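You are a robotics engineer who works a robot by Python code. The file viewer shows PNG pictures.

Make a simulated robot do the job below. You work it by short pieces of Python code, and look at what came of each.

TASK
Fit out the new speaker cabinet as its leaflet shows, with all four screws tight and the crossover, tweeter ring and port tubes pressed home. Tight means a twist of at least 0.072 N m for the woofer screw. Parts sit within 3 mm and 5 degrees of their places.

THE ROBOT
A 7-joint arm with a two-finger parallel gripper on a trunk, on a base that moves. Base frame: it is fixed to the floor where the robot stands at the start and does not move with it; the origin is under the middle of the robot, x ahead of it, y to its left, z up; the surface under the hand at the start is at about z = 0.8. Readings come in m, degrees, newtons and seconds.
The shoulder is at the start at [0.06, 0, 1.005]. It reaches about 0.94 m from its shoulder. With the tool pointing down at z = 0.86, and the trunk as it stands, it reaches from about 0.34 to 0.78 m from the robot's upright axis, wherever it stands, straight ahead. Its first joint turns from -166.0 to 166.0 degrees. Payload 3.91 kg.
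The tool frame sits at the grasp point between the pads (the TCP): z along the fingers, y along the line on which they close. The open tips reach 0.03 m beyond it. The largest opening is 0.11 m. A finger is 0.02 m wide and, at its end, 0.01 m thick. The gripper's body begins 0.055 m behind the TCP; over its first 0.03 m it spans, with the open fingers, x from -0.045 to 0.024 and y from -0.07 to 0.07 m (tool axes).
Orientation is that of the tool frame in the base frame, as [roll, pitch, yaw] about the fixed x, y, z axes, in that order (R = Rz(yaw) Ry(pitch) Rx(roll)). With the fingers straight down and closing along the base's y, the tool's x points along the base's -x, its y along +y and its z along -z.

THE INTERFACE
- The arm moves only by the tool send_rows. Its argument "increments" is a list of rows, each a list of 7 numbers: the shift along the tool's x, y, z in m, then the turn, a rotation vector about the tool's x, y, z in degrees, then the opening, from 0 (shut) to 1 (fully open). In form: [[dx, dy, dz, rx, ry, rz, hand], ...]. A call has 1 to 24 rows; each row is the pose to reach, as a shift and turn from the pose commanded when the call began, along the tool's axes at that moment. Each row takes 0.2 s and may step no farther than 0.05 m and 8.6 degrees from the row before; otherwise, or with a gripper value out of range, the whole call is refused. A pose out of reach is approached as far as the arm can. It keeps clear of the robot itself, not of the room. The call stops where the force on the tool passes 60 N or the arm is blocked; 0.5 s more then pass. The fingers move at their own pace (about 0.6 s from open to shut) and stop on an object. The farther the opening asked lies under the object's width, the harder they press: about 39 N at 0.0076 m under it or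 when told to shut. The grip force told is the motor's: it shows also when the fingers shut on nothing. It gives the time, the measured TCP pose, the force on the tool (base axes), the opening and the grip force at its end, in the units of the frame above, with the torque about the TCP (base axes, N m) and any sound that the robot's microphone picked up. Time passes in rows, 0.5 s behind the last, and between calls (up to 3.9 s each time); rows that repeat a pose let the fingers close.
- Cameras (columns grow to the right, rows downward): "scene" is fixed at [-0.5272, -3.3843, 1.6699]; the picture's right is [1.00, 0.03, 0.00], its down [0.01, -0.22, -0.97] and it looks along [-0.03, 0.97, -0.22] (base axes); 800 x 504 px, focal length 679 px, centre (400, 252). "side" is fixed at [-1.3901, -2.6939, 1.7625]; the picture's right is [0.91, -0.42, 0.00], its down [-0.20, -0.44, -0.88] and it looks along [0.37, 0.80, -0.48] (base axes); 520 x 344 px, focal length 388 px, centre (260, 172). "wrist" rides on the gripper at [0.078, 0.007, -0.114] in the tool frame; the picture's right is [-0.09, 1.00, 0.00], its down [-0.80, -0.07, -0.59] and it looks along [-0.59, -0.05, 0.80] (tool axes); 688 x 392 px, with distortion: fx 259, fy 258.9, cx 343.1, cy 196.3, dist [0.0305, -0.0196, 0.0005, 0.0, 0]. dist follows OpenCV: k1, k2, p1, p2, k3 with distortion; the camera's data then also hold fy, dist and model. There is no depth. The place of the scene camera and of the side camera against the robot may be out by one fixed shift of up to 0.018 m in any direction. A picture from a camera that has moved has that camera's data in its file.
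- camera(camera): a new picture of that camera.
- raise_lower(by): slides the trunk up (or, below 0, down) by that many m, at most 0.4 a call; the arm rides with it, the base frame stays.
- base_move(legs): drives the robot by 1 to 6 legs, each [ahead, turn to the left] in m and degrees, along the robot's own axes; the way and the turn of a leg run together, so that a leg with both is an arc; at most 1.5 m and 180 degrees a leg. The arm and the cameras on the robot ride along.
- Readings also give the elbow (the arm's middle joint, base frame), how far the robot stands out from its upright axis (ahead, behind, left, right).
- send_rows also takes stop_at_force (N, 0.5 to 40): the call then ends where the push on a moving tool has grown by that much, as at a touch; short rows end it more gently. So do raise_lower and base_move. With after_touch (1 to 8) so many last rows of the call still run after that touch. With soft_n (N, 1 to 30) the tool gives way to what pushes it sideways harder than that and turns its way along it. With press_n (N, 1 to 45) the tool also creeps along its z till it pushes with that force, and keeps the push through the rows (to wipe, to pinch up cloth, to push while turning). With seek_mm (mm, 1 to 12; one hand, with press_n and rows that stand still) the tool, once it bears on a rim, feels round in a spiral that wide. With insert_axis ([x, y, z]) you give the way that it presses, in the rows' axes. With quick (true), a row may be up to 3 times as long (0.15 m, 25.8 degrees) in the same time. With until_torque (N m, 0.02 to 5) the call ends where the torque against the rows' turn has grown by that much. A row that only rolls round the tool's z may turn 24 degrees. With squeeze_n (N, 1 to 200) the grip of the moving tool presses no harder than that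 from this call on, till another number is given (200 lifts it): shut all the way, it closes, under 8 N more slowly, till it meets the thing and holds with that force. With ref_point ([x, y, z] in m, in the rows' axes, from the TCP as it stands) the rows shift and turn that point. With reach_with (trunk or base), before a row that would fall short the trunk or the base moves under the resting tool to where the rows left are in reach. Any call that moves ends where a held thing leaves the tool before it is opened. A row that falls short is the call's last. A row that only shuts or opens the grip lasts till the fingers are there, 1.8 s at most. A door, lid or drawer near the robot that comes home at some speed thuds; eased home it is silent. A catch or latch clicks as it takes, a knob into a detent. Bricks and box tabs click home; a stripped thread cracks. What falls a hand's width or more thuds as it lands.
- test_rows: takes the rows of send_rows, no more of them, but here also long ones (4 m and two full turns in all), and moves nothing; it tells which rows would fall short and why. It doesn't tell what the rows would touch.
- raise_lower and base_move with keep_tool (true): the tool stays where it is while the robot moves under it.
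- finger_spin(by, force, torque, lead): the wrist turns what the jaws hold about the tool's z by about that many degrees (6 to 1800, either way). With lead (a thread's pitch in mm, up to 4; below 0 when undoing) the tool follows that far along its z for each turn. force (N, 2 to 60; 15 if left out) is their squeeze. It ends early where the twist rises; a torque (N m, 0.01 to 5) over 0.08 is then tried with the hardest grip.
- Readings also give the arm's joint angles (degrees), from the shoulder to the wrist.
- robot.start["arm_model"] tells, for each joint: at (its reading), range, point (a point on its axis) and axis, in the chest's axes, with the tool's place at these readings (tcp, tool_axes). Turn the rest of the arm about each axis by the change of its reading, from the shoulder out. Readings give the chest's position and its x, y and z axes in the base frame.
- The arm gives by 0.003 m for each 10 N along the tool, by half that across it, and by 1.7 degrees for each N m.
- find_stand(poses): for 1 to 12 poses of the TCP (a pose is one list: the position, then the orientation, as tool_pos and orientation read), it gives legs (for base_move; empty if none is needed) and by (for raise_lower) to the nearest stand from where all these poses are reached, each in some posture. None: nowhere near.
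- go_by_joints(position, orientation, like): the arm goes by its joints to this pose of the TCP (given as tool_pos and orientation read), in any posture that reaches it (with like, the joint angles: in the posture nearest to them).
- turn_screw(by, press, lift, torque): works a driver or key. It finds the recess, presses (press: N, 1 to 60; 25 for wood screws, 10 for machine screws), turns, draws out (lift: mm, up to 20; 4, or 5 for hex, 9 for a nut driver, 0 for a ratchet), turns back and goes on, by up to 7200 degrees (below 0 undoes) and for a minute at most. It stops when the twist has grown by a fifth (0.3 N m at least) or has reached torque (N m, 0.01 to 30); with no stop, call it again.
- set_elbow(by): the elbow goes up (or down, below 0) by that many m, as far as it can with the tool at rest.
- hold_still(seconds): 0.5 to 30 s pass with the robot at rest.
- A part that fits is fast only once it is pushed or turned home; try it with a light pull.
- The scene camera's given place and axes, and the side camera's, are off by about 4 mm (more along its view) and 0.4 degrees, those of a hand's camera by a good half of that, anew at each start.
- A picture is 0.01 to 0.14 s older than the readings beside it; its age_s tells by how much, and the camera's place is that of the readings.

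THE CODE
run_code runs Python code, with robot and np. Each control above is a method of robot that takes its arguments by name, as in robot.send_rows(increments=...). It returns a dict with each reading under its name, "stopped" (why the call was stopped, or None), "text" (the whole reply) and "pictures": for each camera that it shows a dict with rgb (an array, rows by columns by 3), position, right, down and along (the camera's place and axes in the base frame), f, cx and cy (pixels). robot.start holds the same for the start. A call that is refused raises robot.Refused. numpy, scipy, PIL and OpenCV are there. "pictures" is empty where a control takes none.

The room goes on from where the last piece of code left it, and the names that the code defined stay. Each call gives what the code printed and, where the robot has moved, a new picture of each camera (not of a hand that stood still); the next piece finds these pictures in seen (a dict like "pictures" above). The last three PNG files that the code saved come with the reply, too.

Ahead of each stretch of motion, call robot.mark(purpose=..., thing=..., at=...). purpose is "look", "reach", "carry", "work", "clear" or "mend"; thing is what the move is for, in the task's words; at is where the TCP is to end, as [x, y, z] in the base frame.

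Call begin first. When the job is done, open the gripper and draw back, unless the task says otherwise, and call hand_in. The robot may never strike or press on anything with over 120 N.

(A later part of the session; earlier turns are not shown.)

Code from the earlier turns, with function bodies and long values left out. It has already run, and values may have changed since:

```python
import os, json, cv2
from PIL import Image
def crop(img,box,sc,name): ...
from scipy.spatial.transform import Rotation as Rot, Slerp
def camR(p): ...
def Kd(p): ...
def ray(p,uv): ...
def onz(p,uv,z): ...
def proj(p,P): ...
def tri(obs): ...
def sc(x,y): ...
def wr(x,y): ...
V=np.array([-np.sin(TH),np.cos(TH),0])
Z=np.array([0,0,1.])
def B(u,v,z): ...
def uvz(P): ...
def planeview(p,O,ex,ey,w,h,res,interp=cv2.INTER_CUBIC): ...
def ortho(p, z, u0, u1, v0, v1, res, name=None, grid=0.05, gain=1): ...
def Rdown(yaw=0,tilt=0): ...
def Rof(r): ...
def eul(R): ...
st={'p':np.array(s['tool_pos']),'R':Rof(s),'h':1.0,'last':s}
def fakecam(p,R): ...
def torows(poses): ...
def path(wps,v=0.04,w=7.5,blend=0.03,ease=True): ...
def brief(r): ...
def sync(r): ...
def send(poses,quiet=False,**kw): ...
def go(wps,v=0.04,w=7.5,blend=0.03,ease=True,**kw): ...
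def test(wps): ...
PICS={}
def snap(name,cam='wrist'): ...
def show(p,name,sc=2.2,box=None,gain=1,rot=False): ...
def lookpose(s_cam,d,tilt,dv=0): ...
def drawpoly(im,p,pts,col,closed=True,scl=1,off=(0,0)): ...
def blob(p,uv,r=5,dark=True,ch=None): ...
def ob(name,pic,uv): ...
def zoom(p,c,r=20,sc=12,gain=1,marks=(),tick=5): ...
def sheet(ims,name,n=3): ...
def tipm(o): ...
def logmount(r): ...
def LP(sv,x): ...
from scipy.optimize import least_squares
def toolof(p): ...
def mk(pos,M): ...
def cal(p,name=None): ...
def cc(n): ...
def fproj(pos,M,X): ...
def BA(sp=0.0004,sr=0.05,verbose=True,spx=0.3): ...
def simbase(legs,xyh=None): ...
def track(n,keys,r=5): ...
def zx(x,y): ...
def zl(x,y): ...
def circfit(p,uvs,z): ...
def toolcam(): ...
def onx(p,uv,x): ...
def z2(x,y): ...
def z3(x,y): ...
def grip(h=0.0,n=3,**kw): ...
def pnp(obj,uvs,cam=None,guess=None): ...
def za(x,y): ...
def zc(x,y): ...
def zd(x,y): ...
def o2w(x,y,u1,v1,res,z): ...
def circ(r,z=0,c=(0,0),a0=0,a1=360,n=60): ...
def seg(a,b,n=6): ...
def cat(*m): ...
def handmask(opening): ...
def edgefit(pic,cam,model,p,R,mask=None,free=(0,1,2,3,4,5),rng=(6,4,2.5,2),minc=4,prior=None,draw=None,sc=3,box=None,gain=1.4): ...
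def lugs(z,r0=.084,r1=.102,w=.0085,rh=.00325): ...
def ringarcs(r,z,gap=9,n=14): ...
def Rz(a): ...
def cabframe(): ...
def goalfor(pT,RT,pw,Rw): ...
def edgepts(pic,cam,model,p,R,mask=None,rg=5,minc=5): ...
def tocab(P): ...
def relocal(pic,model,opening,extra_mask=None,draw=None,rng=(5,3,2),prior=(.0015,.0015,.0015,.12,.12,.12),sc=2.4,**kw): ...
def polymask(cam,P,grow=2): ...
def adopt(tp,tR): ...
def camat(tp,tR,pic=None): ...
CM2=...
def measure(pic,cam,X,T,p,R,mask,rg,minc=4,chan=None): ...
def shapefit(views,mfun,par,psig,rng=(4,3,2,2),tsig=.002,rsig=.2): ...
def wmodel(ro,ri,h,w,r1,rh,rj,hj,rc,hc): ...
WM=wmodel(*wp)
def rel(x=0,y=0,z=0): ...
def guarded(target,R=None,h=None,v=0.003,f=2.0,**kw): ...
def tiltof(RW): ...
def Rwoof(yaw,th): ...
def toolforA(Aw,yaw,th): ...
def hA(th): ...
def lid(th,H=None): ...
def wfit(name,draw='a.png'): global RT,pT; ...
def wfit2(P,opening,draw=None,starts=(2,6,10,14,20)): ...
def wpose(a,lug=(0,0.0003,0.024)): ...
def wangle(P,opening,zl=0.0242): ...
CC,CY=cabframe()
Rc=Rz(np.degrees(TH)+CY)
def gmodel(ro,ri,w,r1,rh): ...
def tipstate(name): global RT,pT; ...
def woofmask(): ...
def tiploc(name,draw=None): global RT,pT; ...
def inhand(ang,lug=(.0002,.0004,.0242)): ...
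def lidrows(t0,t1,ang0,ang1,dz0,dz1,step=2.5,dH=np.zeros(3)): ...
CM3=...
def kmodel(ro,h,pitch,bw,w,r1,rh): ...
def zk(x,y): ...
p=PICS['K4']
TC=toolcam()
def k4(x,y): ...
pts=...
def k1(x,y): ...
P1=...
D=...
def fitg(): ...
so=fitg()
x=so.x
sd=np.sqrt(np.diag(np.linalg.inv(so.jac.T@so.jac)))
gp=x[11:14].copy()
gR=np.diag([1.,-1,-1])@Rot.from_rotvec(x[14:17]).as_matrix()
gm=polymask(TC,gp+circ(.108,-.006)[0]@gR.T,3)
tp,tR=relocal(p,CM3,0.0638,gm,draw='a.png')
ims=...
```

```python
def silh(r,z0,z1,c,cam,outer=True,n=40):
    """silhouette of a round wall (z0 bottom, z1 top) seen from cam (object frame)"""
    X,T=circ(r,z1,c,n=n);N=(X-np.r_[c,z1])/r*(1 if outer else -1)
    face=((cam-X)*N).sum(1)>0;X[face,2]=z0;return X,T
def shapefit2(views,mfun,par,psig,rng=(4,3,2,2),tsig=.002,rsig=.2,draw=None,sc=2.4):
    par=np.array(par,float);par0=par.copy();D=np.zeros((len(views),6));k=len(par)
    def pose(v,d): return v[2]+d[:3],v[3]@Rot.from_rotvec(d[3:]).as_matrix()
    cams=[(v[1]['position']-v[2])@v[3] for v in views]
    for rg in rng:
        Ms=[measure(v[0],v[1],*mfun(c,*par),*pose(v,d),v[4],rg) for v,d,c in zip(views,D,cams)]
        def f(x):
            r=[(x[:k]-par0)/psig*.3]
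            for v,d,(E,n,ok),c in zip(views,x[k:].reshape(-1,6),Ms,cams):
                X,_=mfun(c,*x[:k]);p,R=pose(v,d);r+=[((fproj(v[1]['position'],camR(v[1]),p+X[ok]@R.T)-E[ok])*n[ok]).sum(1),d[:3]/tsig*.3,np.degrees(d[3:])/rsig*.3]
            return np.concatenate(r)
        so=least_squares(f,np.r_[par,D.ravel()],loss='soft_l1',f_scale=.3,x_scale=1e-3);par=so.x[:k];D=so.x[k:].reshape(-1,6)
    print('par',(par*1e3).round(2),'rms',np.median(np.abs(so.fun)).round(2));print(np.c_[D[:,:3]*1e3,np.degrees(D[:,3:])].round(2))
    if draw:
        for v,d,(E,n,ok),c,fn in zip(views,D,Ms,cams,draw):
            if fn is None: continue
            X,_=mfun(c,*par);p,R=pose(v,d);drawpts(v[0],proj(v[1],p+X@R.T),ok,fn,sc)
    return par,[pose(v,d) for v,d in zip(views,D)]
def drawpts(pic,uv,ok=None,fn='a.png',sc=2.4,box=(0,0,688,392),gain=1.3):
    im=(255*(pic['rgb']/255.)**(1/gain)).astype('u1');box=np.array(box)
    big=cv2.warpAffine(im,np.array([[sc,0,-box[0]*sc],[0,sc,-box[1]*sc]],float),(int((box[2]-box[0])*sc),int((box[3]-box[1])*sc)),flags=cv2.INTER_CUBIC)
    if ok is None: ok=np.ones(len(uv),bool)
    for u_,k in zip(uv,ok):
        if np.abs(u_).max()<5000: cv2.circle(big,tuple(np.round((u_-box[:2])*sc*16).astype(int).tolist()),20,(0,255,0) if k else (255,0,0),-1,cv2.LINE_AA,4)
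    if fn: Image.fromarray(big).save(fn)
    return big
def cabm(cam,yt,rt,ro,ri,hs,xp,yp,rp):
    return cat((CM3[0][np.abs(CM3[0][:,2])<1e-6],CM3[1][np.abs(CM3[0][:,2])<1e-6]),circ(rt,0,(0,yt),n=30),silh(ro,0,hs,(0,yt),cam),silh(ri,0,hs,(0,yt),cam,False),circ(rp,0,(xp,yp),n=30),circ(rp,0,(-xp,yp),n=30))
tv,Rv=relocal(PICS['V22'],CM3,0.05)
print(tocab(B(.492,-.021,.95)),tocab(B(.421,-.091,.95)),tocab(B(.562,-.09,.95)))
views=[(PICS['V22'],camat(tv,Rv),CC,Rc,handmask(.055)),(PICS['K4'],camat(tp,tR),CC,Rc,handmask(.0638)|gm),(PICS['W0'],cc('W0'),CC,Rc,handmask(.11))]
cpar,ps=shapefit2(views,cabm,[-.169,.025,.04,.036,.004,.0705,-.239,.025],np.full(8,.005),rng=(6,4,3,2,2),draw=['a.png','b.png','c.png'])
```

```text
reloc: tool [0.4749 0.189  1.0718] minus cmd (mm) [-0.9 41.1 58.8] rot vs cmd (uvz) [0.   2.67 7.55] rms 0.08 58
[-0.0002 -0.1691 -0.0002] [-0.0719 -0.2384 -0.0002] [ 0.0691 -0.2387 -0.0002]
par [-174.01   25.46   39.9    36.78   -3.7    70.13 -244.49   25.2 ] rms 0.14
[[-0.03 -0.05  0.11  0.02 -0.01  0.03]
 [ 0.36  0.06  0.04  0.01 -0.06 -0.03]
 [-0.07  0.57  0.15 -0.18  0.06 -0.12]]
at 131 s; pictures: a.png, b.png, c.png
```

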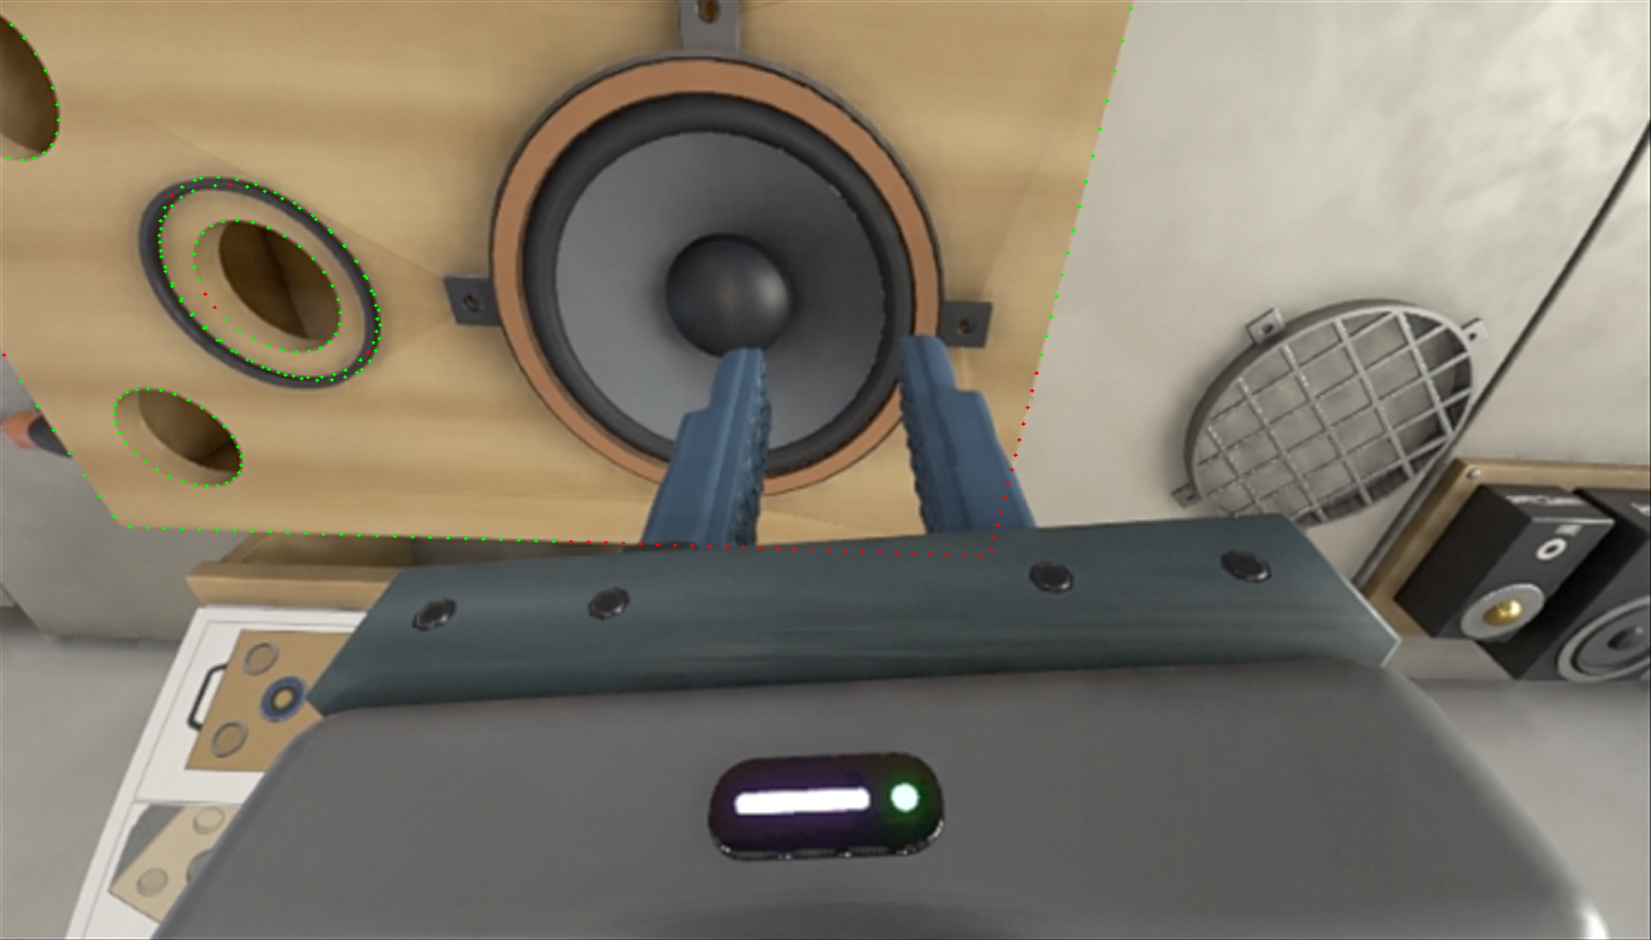

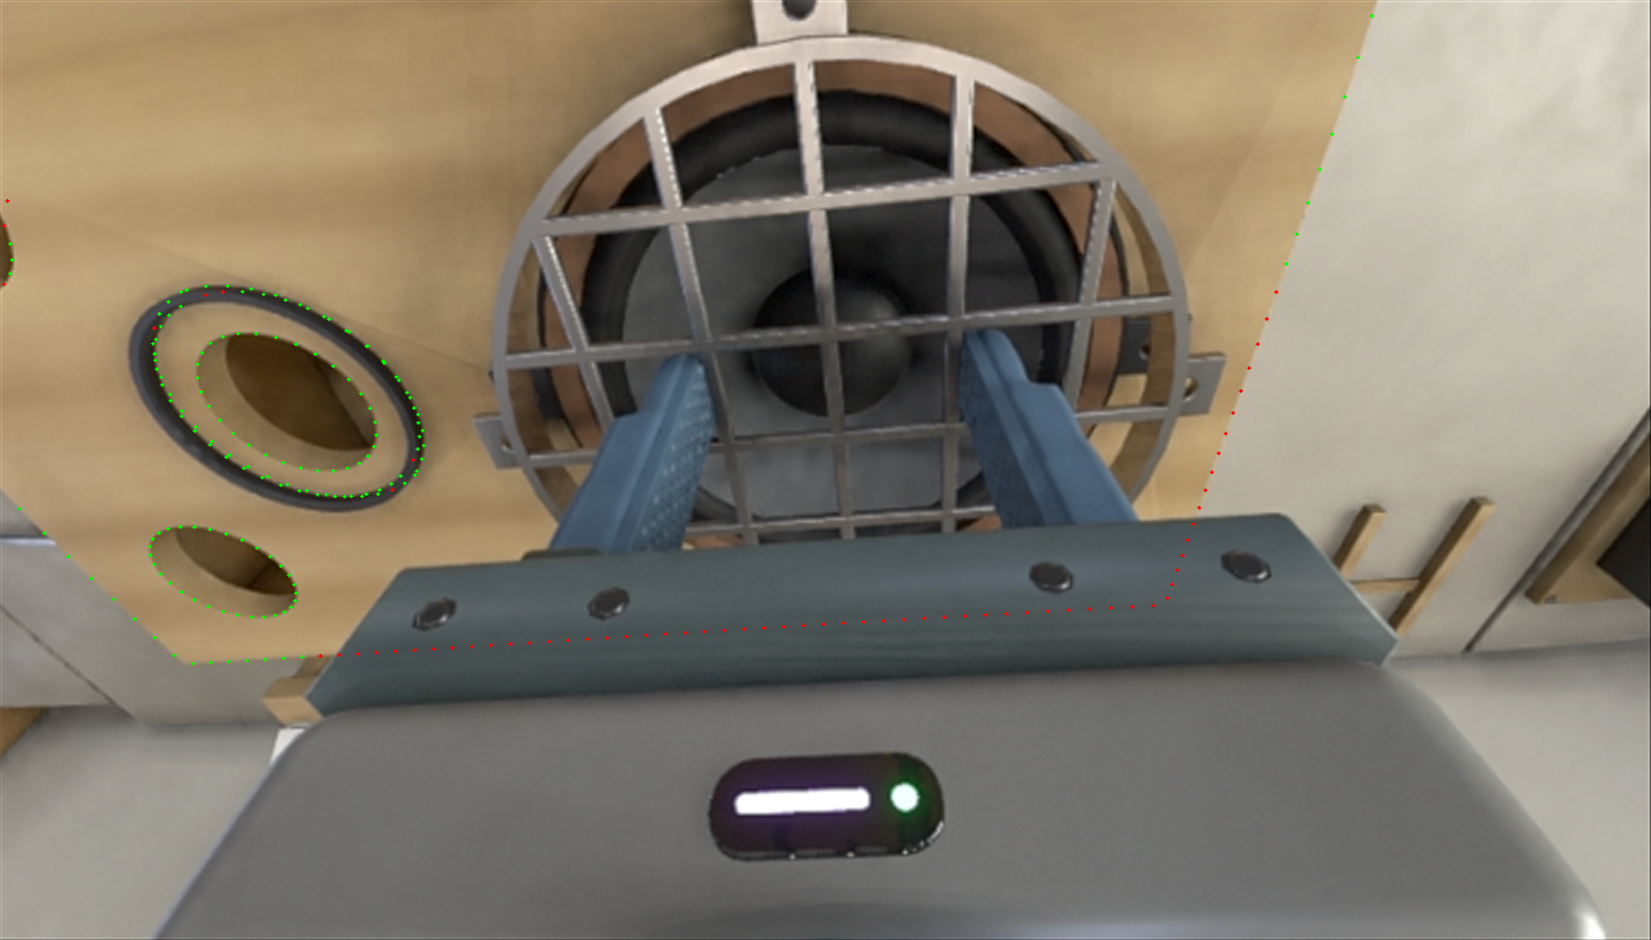

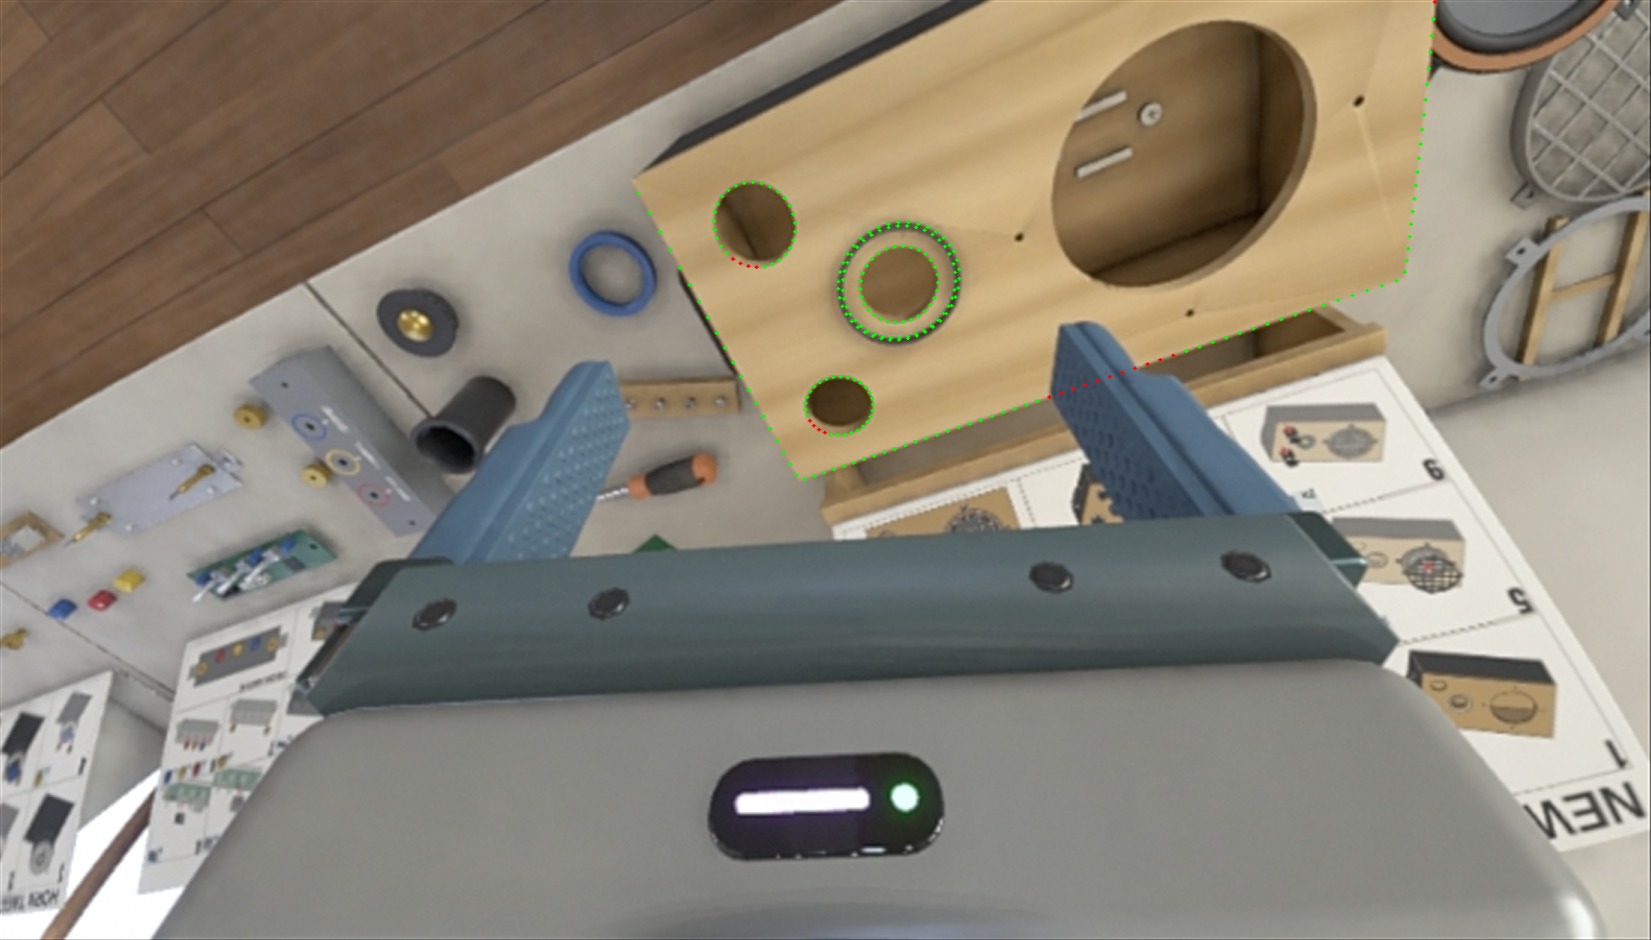

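```python
cpar,ps=shapefit2(views,cabm,[-.174,.0255,.040,.036,.005,.070,-.2445,.0252],np.full(8,.005),rng=(2.5,2,1.5,1.5),draw=['a.png',None,None])
def grillemask(gp,gR,grow=1):
    m=np.zeros((392,688),'u1')
    def hull(P): cv2.fillConvexPoly(m,cv2.convexHull(np.round(proj(TC,gp+np.array(P)@gR.T)).astype(np.int32)),1)
    for k in range(-2,3):
        L=np.sqrt(.084**2-(k*.03)**2)
        for s0,s1 in zip(np.linspace(-L,L,9)[:-1],np.linspace(-L,L,9)[1:]):
            hull([(s,k*.03+e,z) for s in(s0,s1) for e in(-.0015,.0015) for z in(0,-.003)]);hull([(k*.03+e,s,z) for s in(s0,s1) for e in(-.0015,.0015) for z in(0,-.003)])
    for a in np.radians(np.arange(0,360,10)):
        hull([(r*np.cos(b),r*np.sin(b),z) for r in(.0825,.0865) for b in(a,a+np.radians(10)) for z in(0,-.0155)])
    for k in range(4):
        Q=Rz(90*k);hull([Q@np.array([x,y,z]) for x in(.084,.103) for y in(-.0085,.0085) for z in(-.012,-.0155)])
    return cv2.dilate(m,np.ones((2*grow+1,)*2,'u1'))
print(Rz(90))
gm2=grillemask(gp,gR)
def cabmodel(tp,tR): return cabm(tocab(camat(tp,tR)['position']),*cpar)
tp,tR=relocal(p,cabmodel(tp,tR),0.0638,gm2,rng=(3,2,1.5))
def gres(tp,tR):
    c=tocab(tp+tR@gp);Rg=Rc.T@tR@gR@Rz(180)
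    print('grille in cabinet (mm)',(c*1e3).round(2),'rot',Rot.from_matrix(Rg).as_rotvec(degrees=True).round(2))
gres(tp,tR)
pw,Rw,e,n=edgefit(p,camat(tp,tR),WM,CC+.0053*Z,Rc,handmask(.0638)|gm2,free=(0,1),rng=(3,2,1.5),draw='b.png',sc=4,box=(180,0,520,240))
print('woofer',(tocab(pw)*1e3).round(2),e,n)
```

```text
par [-174.52   25.46   40.     36.67    4.55   70.15 -244.7    25.19] rms 0.11
[[ 0.03  0.29 -0.42 -0.13  0.01 -0.  ]
 [ 0.46  0.55 -0.39 -0.12 -0.02 -0.1 ]
 [ 0.09  0.55  0.11 -0.14  0.08 -0.11]]
[[ 0. -1.  0.]
 [ 1.  0.  0.]
 [ 0.  0.  1.]]
reloc: tool [0.4781 0.1482 1.0118] minus cmd (mm) [ 2.3  0.3 -1.2] rot vs cmd (uvz) [ 0.47 -0.2   0.12] rms 0.13 176
grille in cabinet (mm) [ 3.84  0.9  37.17] rot [0.27 0.03 0.47]
woofer [-0.25 -0.06  5.3 ] 0.22403378018458744 63
at 131 s; pictures: a.png, b.png
```

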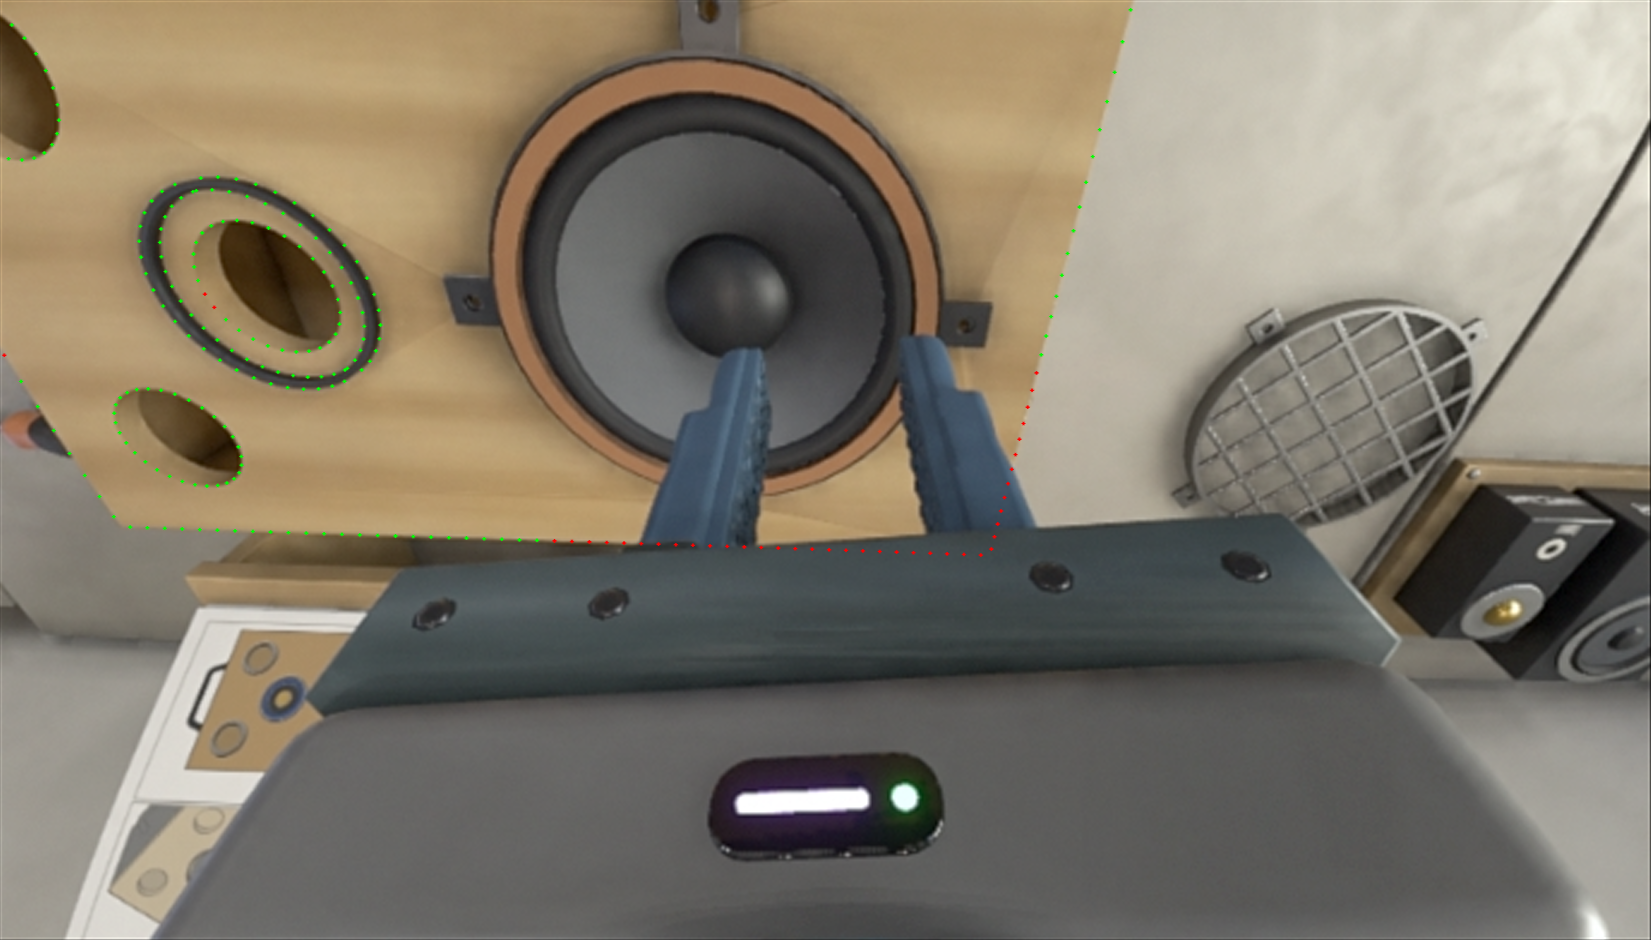

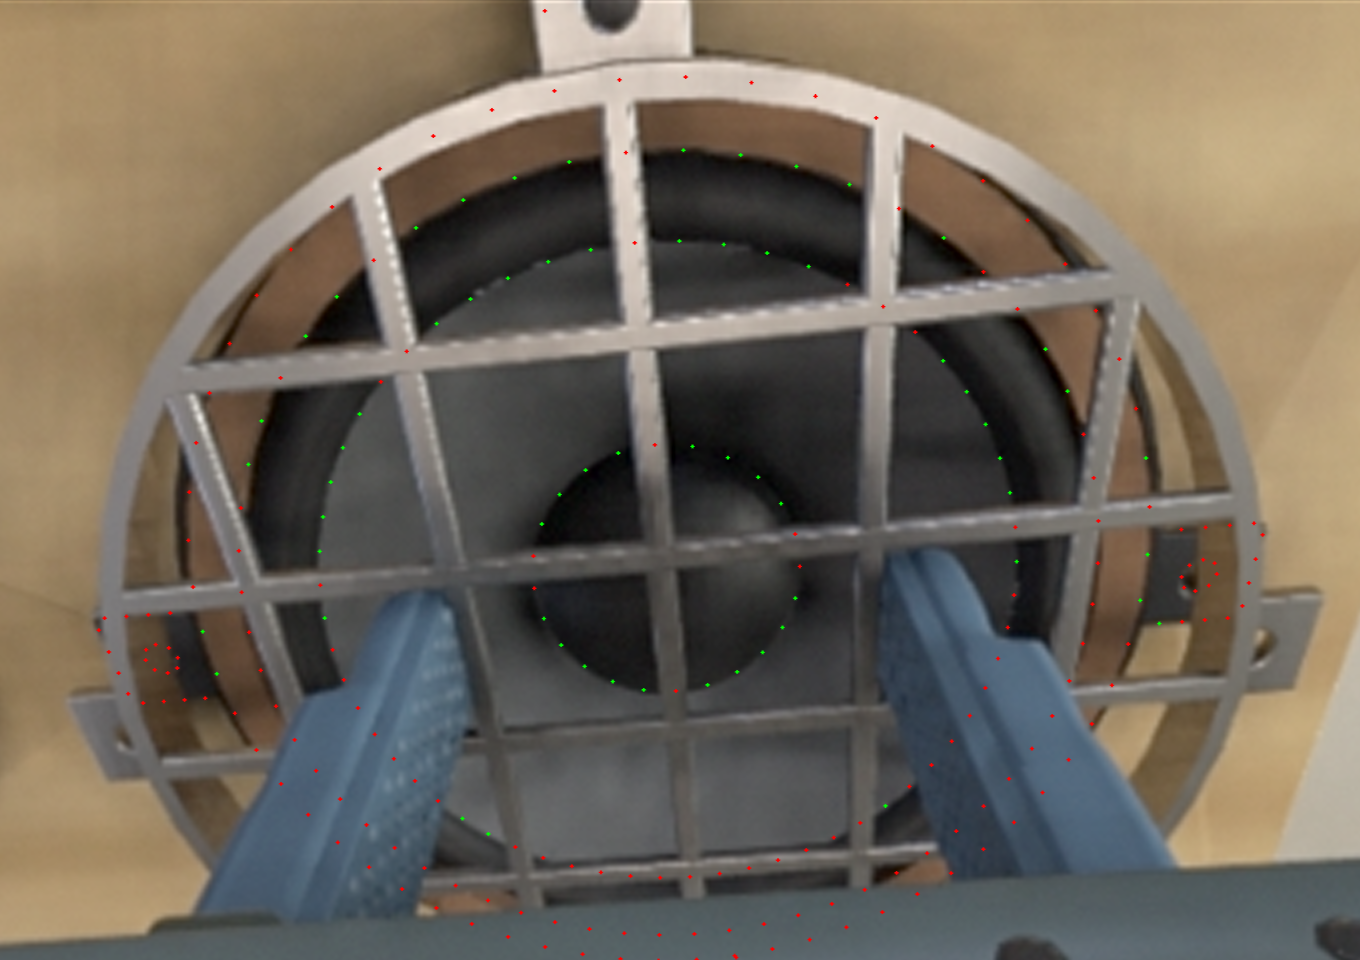

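```python
adopt(tp,tR)
RG=Rc@Rz(180)
pg,Rg=goalfor(gp,gR,CC+.0208*Z,RG)
robot.mark(purpose='carry',thing='grille',at=pg.tolist())
go([(pg+.009*Z,Rg,None)],v=.004)
p=snap('K5')
WC=cat((WM[0]+[0,0,.0053],WM[1]))
def gcheck(p):
    q=cal(p);m=cat(cabmodel(q['tp'],q['tR']),WC)
    tp,tR=relocal(p,m,0.0638,gm2,rng=(4,3,2,1.5),draw='a.png');gres(tp,tR);return tp,tR
tp,tR=gcheck(p)
```

```text
t 132.4 uvz [0.4724 0.1498 1.0037] ori [-179.9, 0.1, -162.6] F(uvz) [-1.4  0.9 -2.2] T(uvz) [0.02 0.04 0.04] open 0.0638 ff 39.0 q [-11.2, 24.4, 59.1, 106.9, -23.8, 62.0, -10.2] | stop: None
   > joints allow a turn about the tool's z of: [200.0, -200.0]
   > stops so far: 1
reloc: tool [0.4726 0.1466 1.0052] minus cmd (mm) [-1.7 -0.9  0.7] rot vs cmd (uvz) [-0.24  0.18 -0.1 ] rms 0.16 232
grille in cabinet (mm) [-1.75 -0.99 30.49] rot [-0.24  0.18 -0.1 ]
at 132 s; pictures: scene, wrist, side, a.png
```

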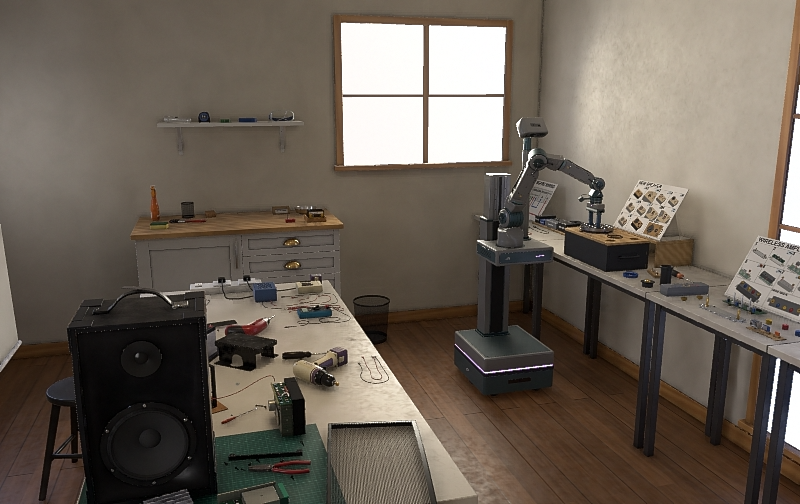

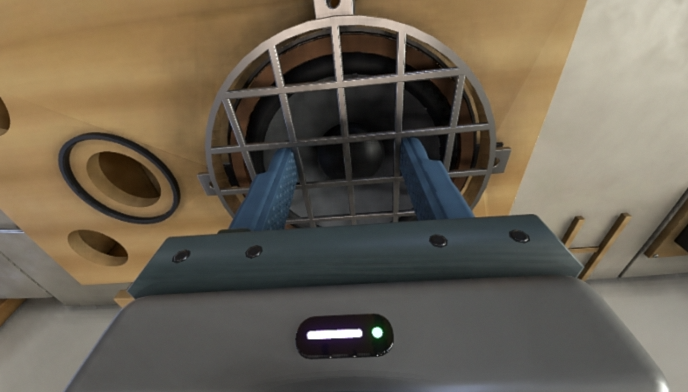

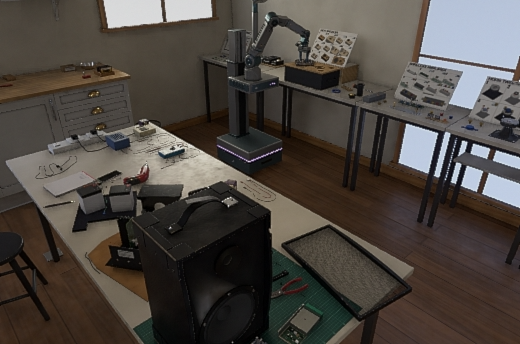

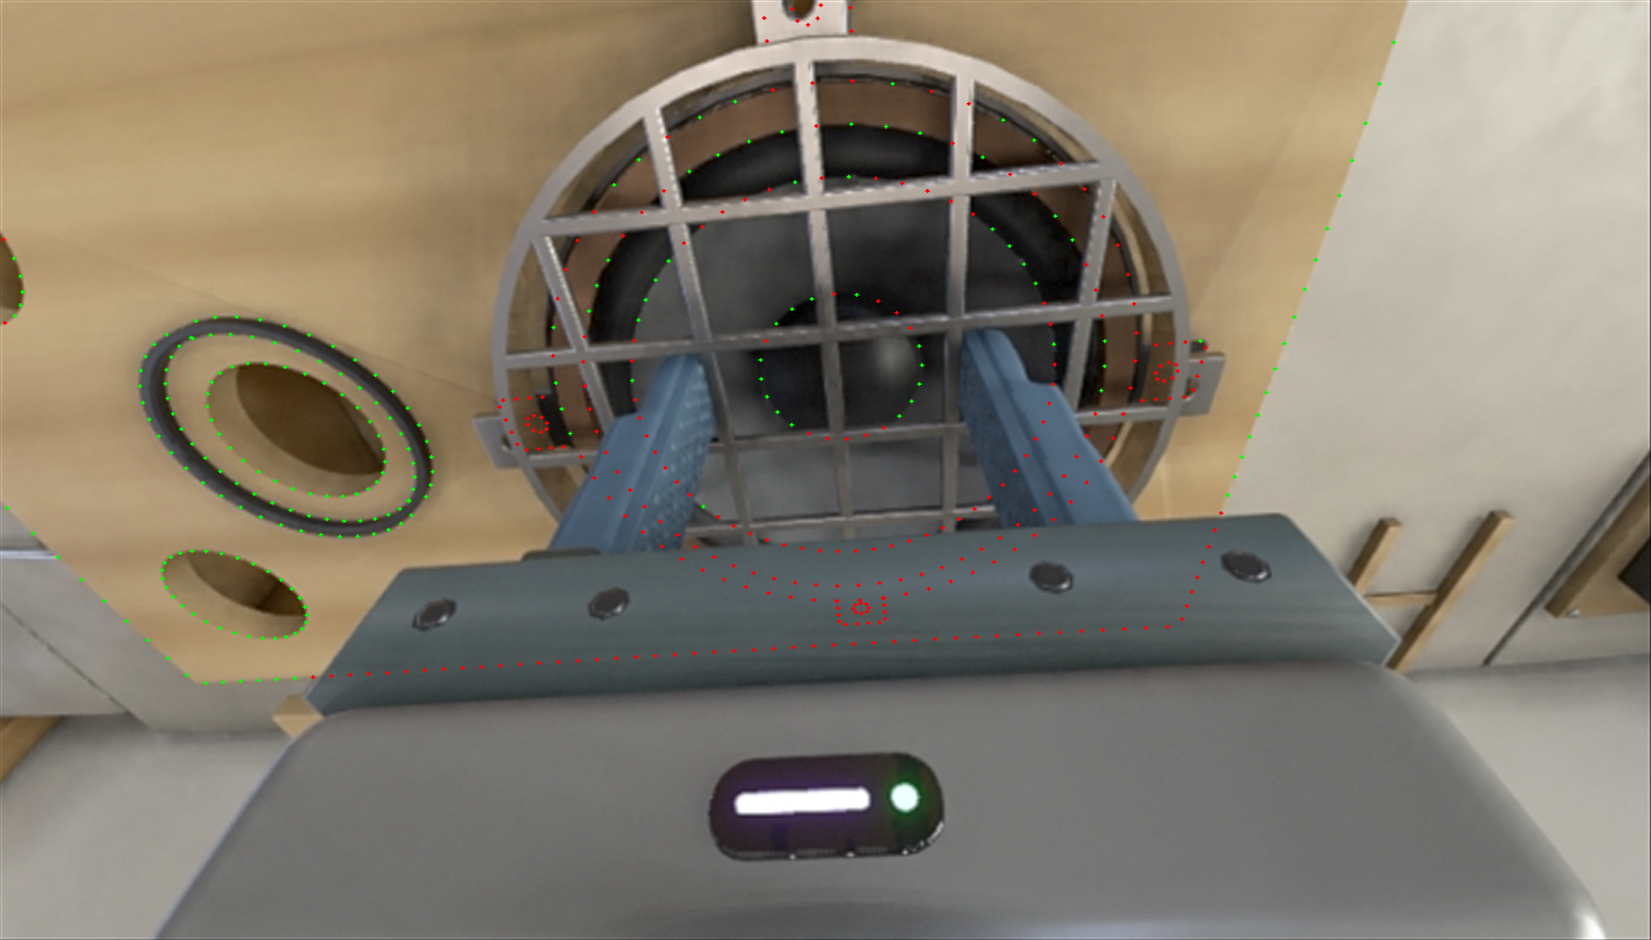

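```python
adopt(tp,tR)
guarded(pg+.004*Z,Rg,v=.002,f=3)
p=snap('K6');tp,tR=gcheck(p)
```

```text
t 133.7 uvz [0.476  0.1491 0.9959] ori [179.7, 0.6, -162.6] F(uvz) [-0.1  0.4 -3.2] T(uvz) [0.05 0.06 0.02] open 0.0638 ff 38.9 q [-11.5, 25.1, 58.8, 107.4, -24.0, 60.7, -10.0] | stop: None
   > joints allow a turn about the tool's z of: [200.0, -200.0]
   > stops so far: 1
reloc: tool [0.4744 0.147  0.998 ] minus cmd (mm) [ 0.2 -0.5 -1.4] rot vs cmd (uvz) [ 0.15 -0.39 -0.06] rms 0.15 212
grille in cabinet (mm) [ 0.32 -0.5  23.5 ] rot [ 0.15 -0.39 -0.06]
at 134 s; pictures: scene, wrist, side, a.png
```

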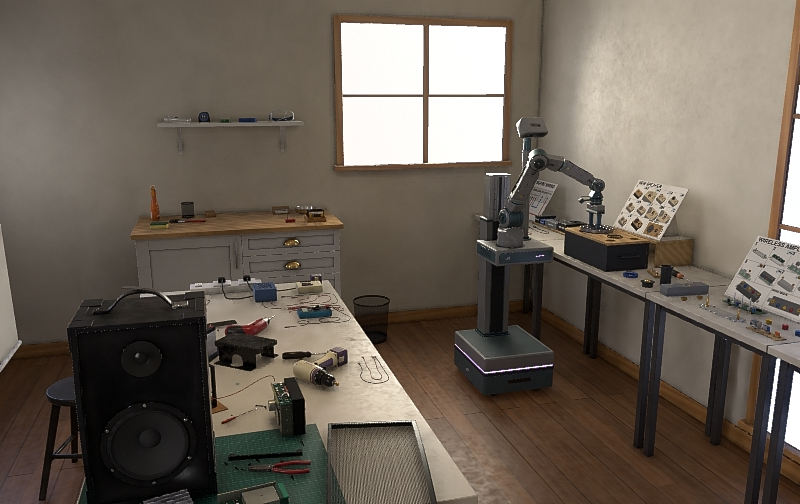

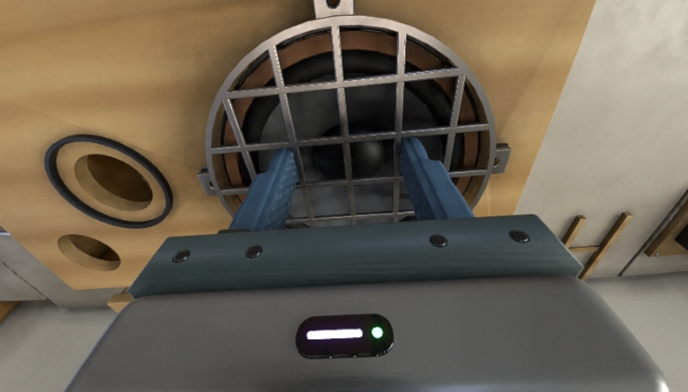

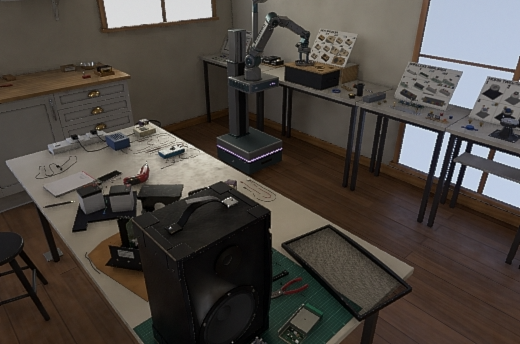

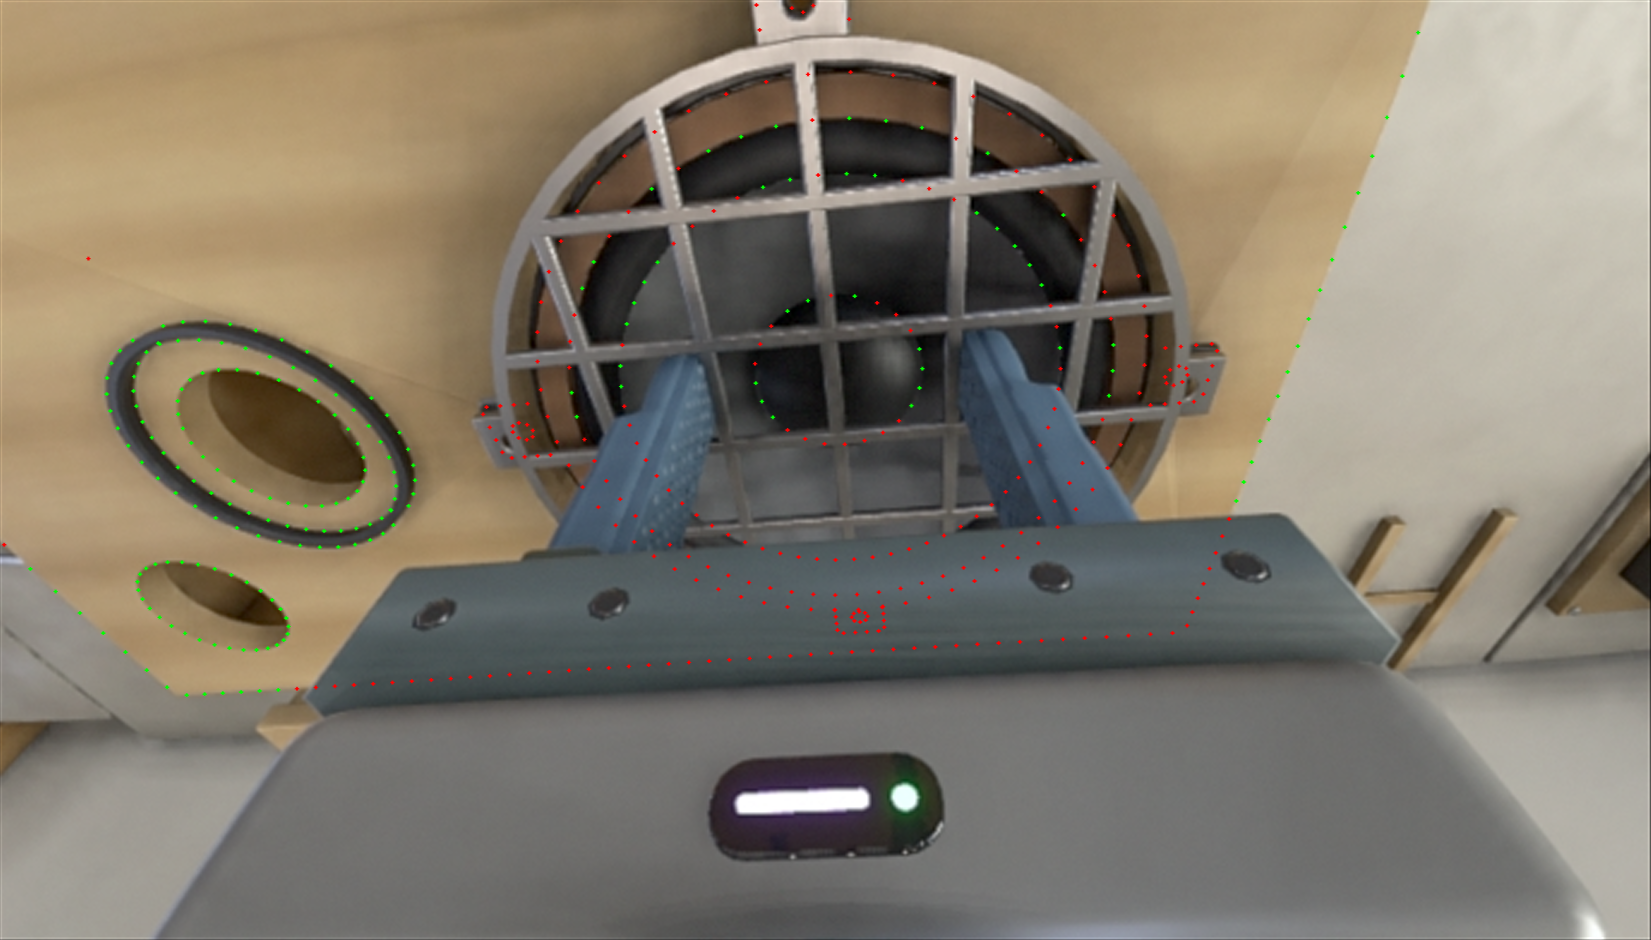

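```python
r=guarded(st['p']-.008*Z+.0004*V,Rot.from_rotvec(.15*V,degrees=True).as_matrix()@st['R'],v=.0015,f=4)
p=snap('K7');tp,tR=gcheck(p)
sheet([zoom(p,(333,14),16,12,1.3),zoom(p,(497,158),18,11,1.3)[:384,:384],zoom(p,(209,183),16,12,1.3)],'b.png',3)
```

```text
t 134.9 uvz [0.4745 0.1499 0.9967] ori [179.9, 0.6, -162.7] F(uvz) [-0.7  0.5 -2.5] T(uvz) [-0.08  0.04  0.01] open 0.0638 ff 39.1 q [-11.6, 25.0, 58.7, 107.5, -24.1, 60.5, -9.9] | stop: stopped in row 4: the force on the tool changed by as much as was asked; the commanded pose now lies on the row's line, as far along as the tool got
   > joints allow a turn about the tool's z of: [200.0, -200.0]
   > stops so far: 1
   > stopped in row 4: the force on the tool changed by as much as was asked; the commanded pose now lies on the row's line, as far along as the tool got
reloc: tool [0.4744 0.1471 0.9975] minus cmd (mm) [ 0.2 -0.6  0.9] rot vs cmd (uvz) [-0.02 -0.56 -0.04] rms 0.14 214
grille in cabinet (mm) [ 0.32 -0.43 22.95] rot [-0.03 -0.41 -0.04]
at 135 s; pictures: scene, wrist, side, a.png, b.png
```

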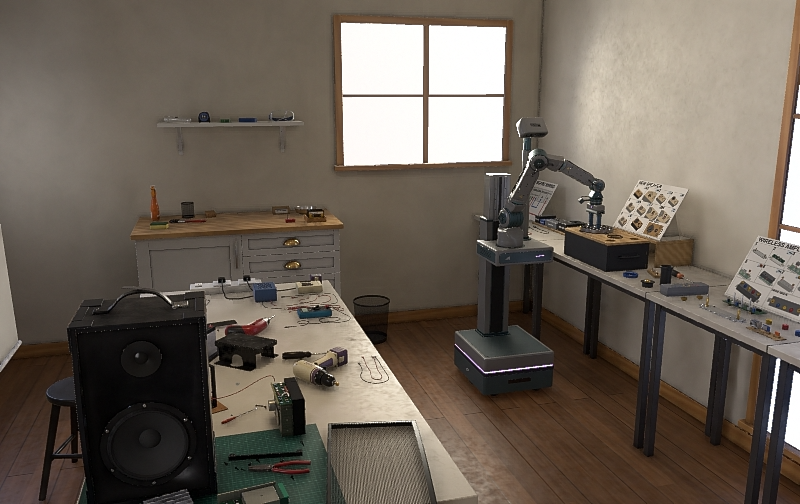

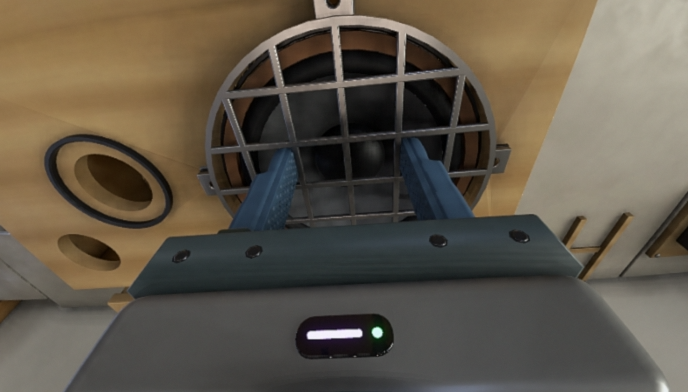

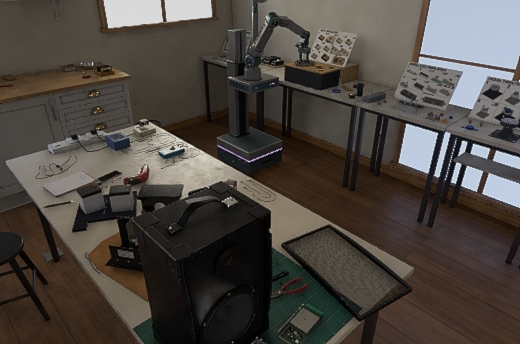

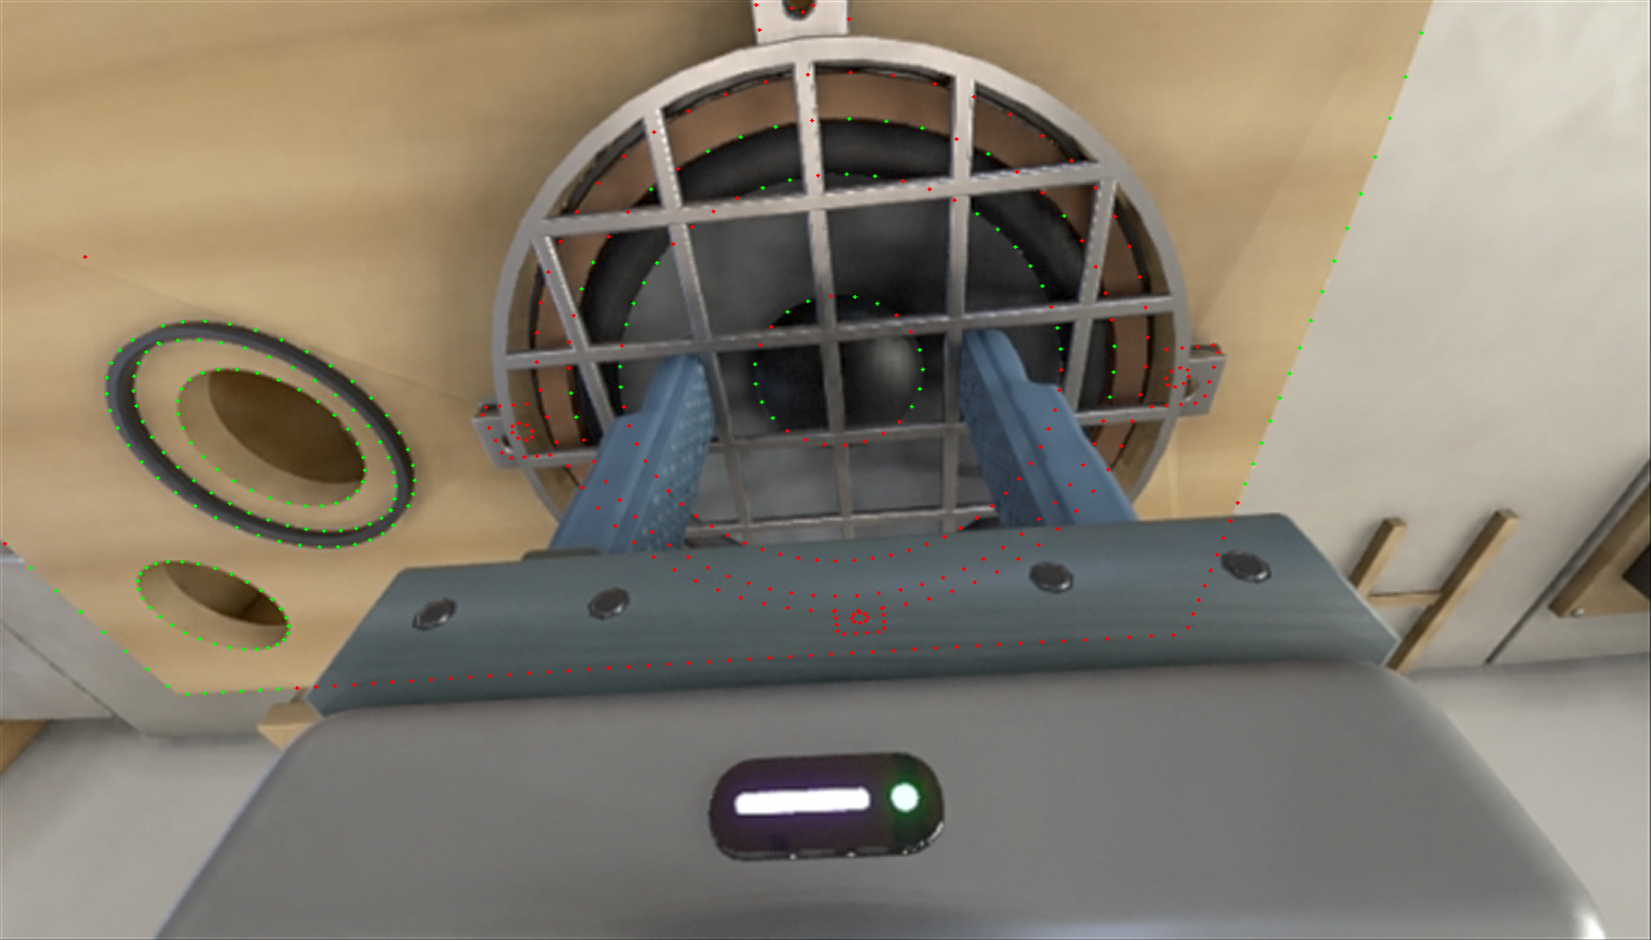

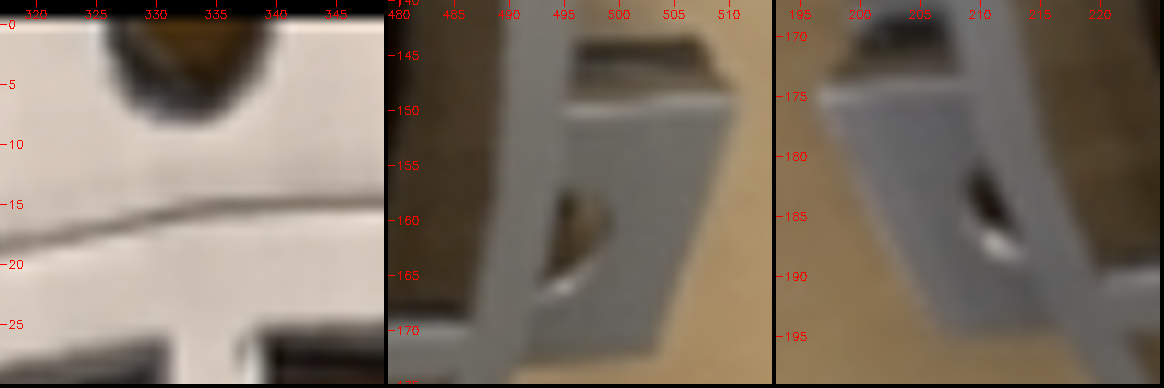

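```python
q=camat(tp,tR)
ims=[]
for s,c in((1,(501,150)),(-1,(204,176))):
    mk_=[proj(q,CC+Rc@np.array([-.0085,s*yy,z])) for z in(0,.003,.0053,.0083,.011) for yy in(.1025,)]
    print(np.round(mk_,1).tolist())
    ims.append(zoom(p,c,12,30,1.6,marks=mk_,tick=2))
ims.append(zoom(PICS['V22'],(527,137),12,30,1.2,tick=2))
ims.append(zoom(PICS['K4'],(501,150),12,30,1.6,tick=2))
sheet(ims,'a.png',2)
r=robot.hold_still(seconds=0.5) if False else None
```

```text
[[503.4, 140.6], [505.7, 142.6], [507.5, 144.2], [509.8, 146.3], [512.1, 148.3]]
[[203.9, 166.5], [202.0, 168.7], [200.6, 170.4], [198.7, 172.7], [196.9, 174.9]]
at 135 s; pictures: a.png
```

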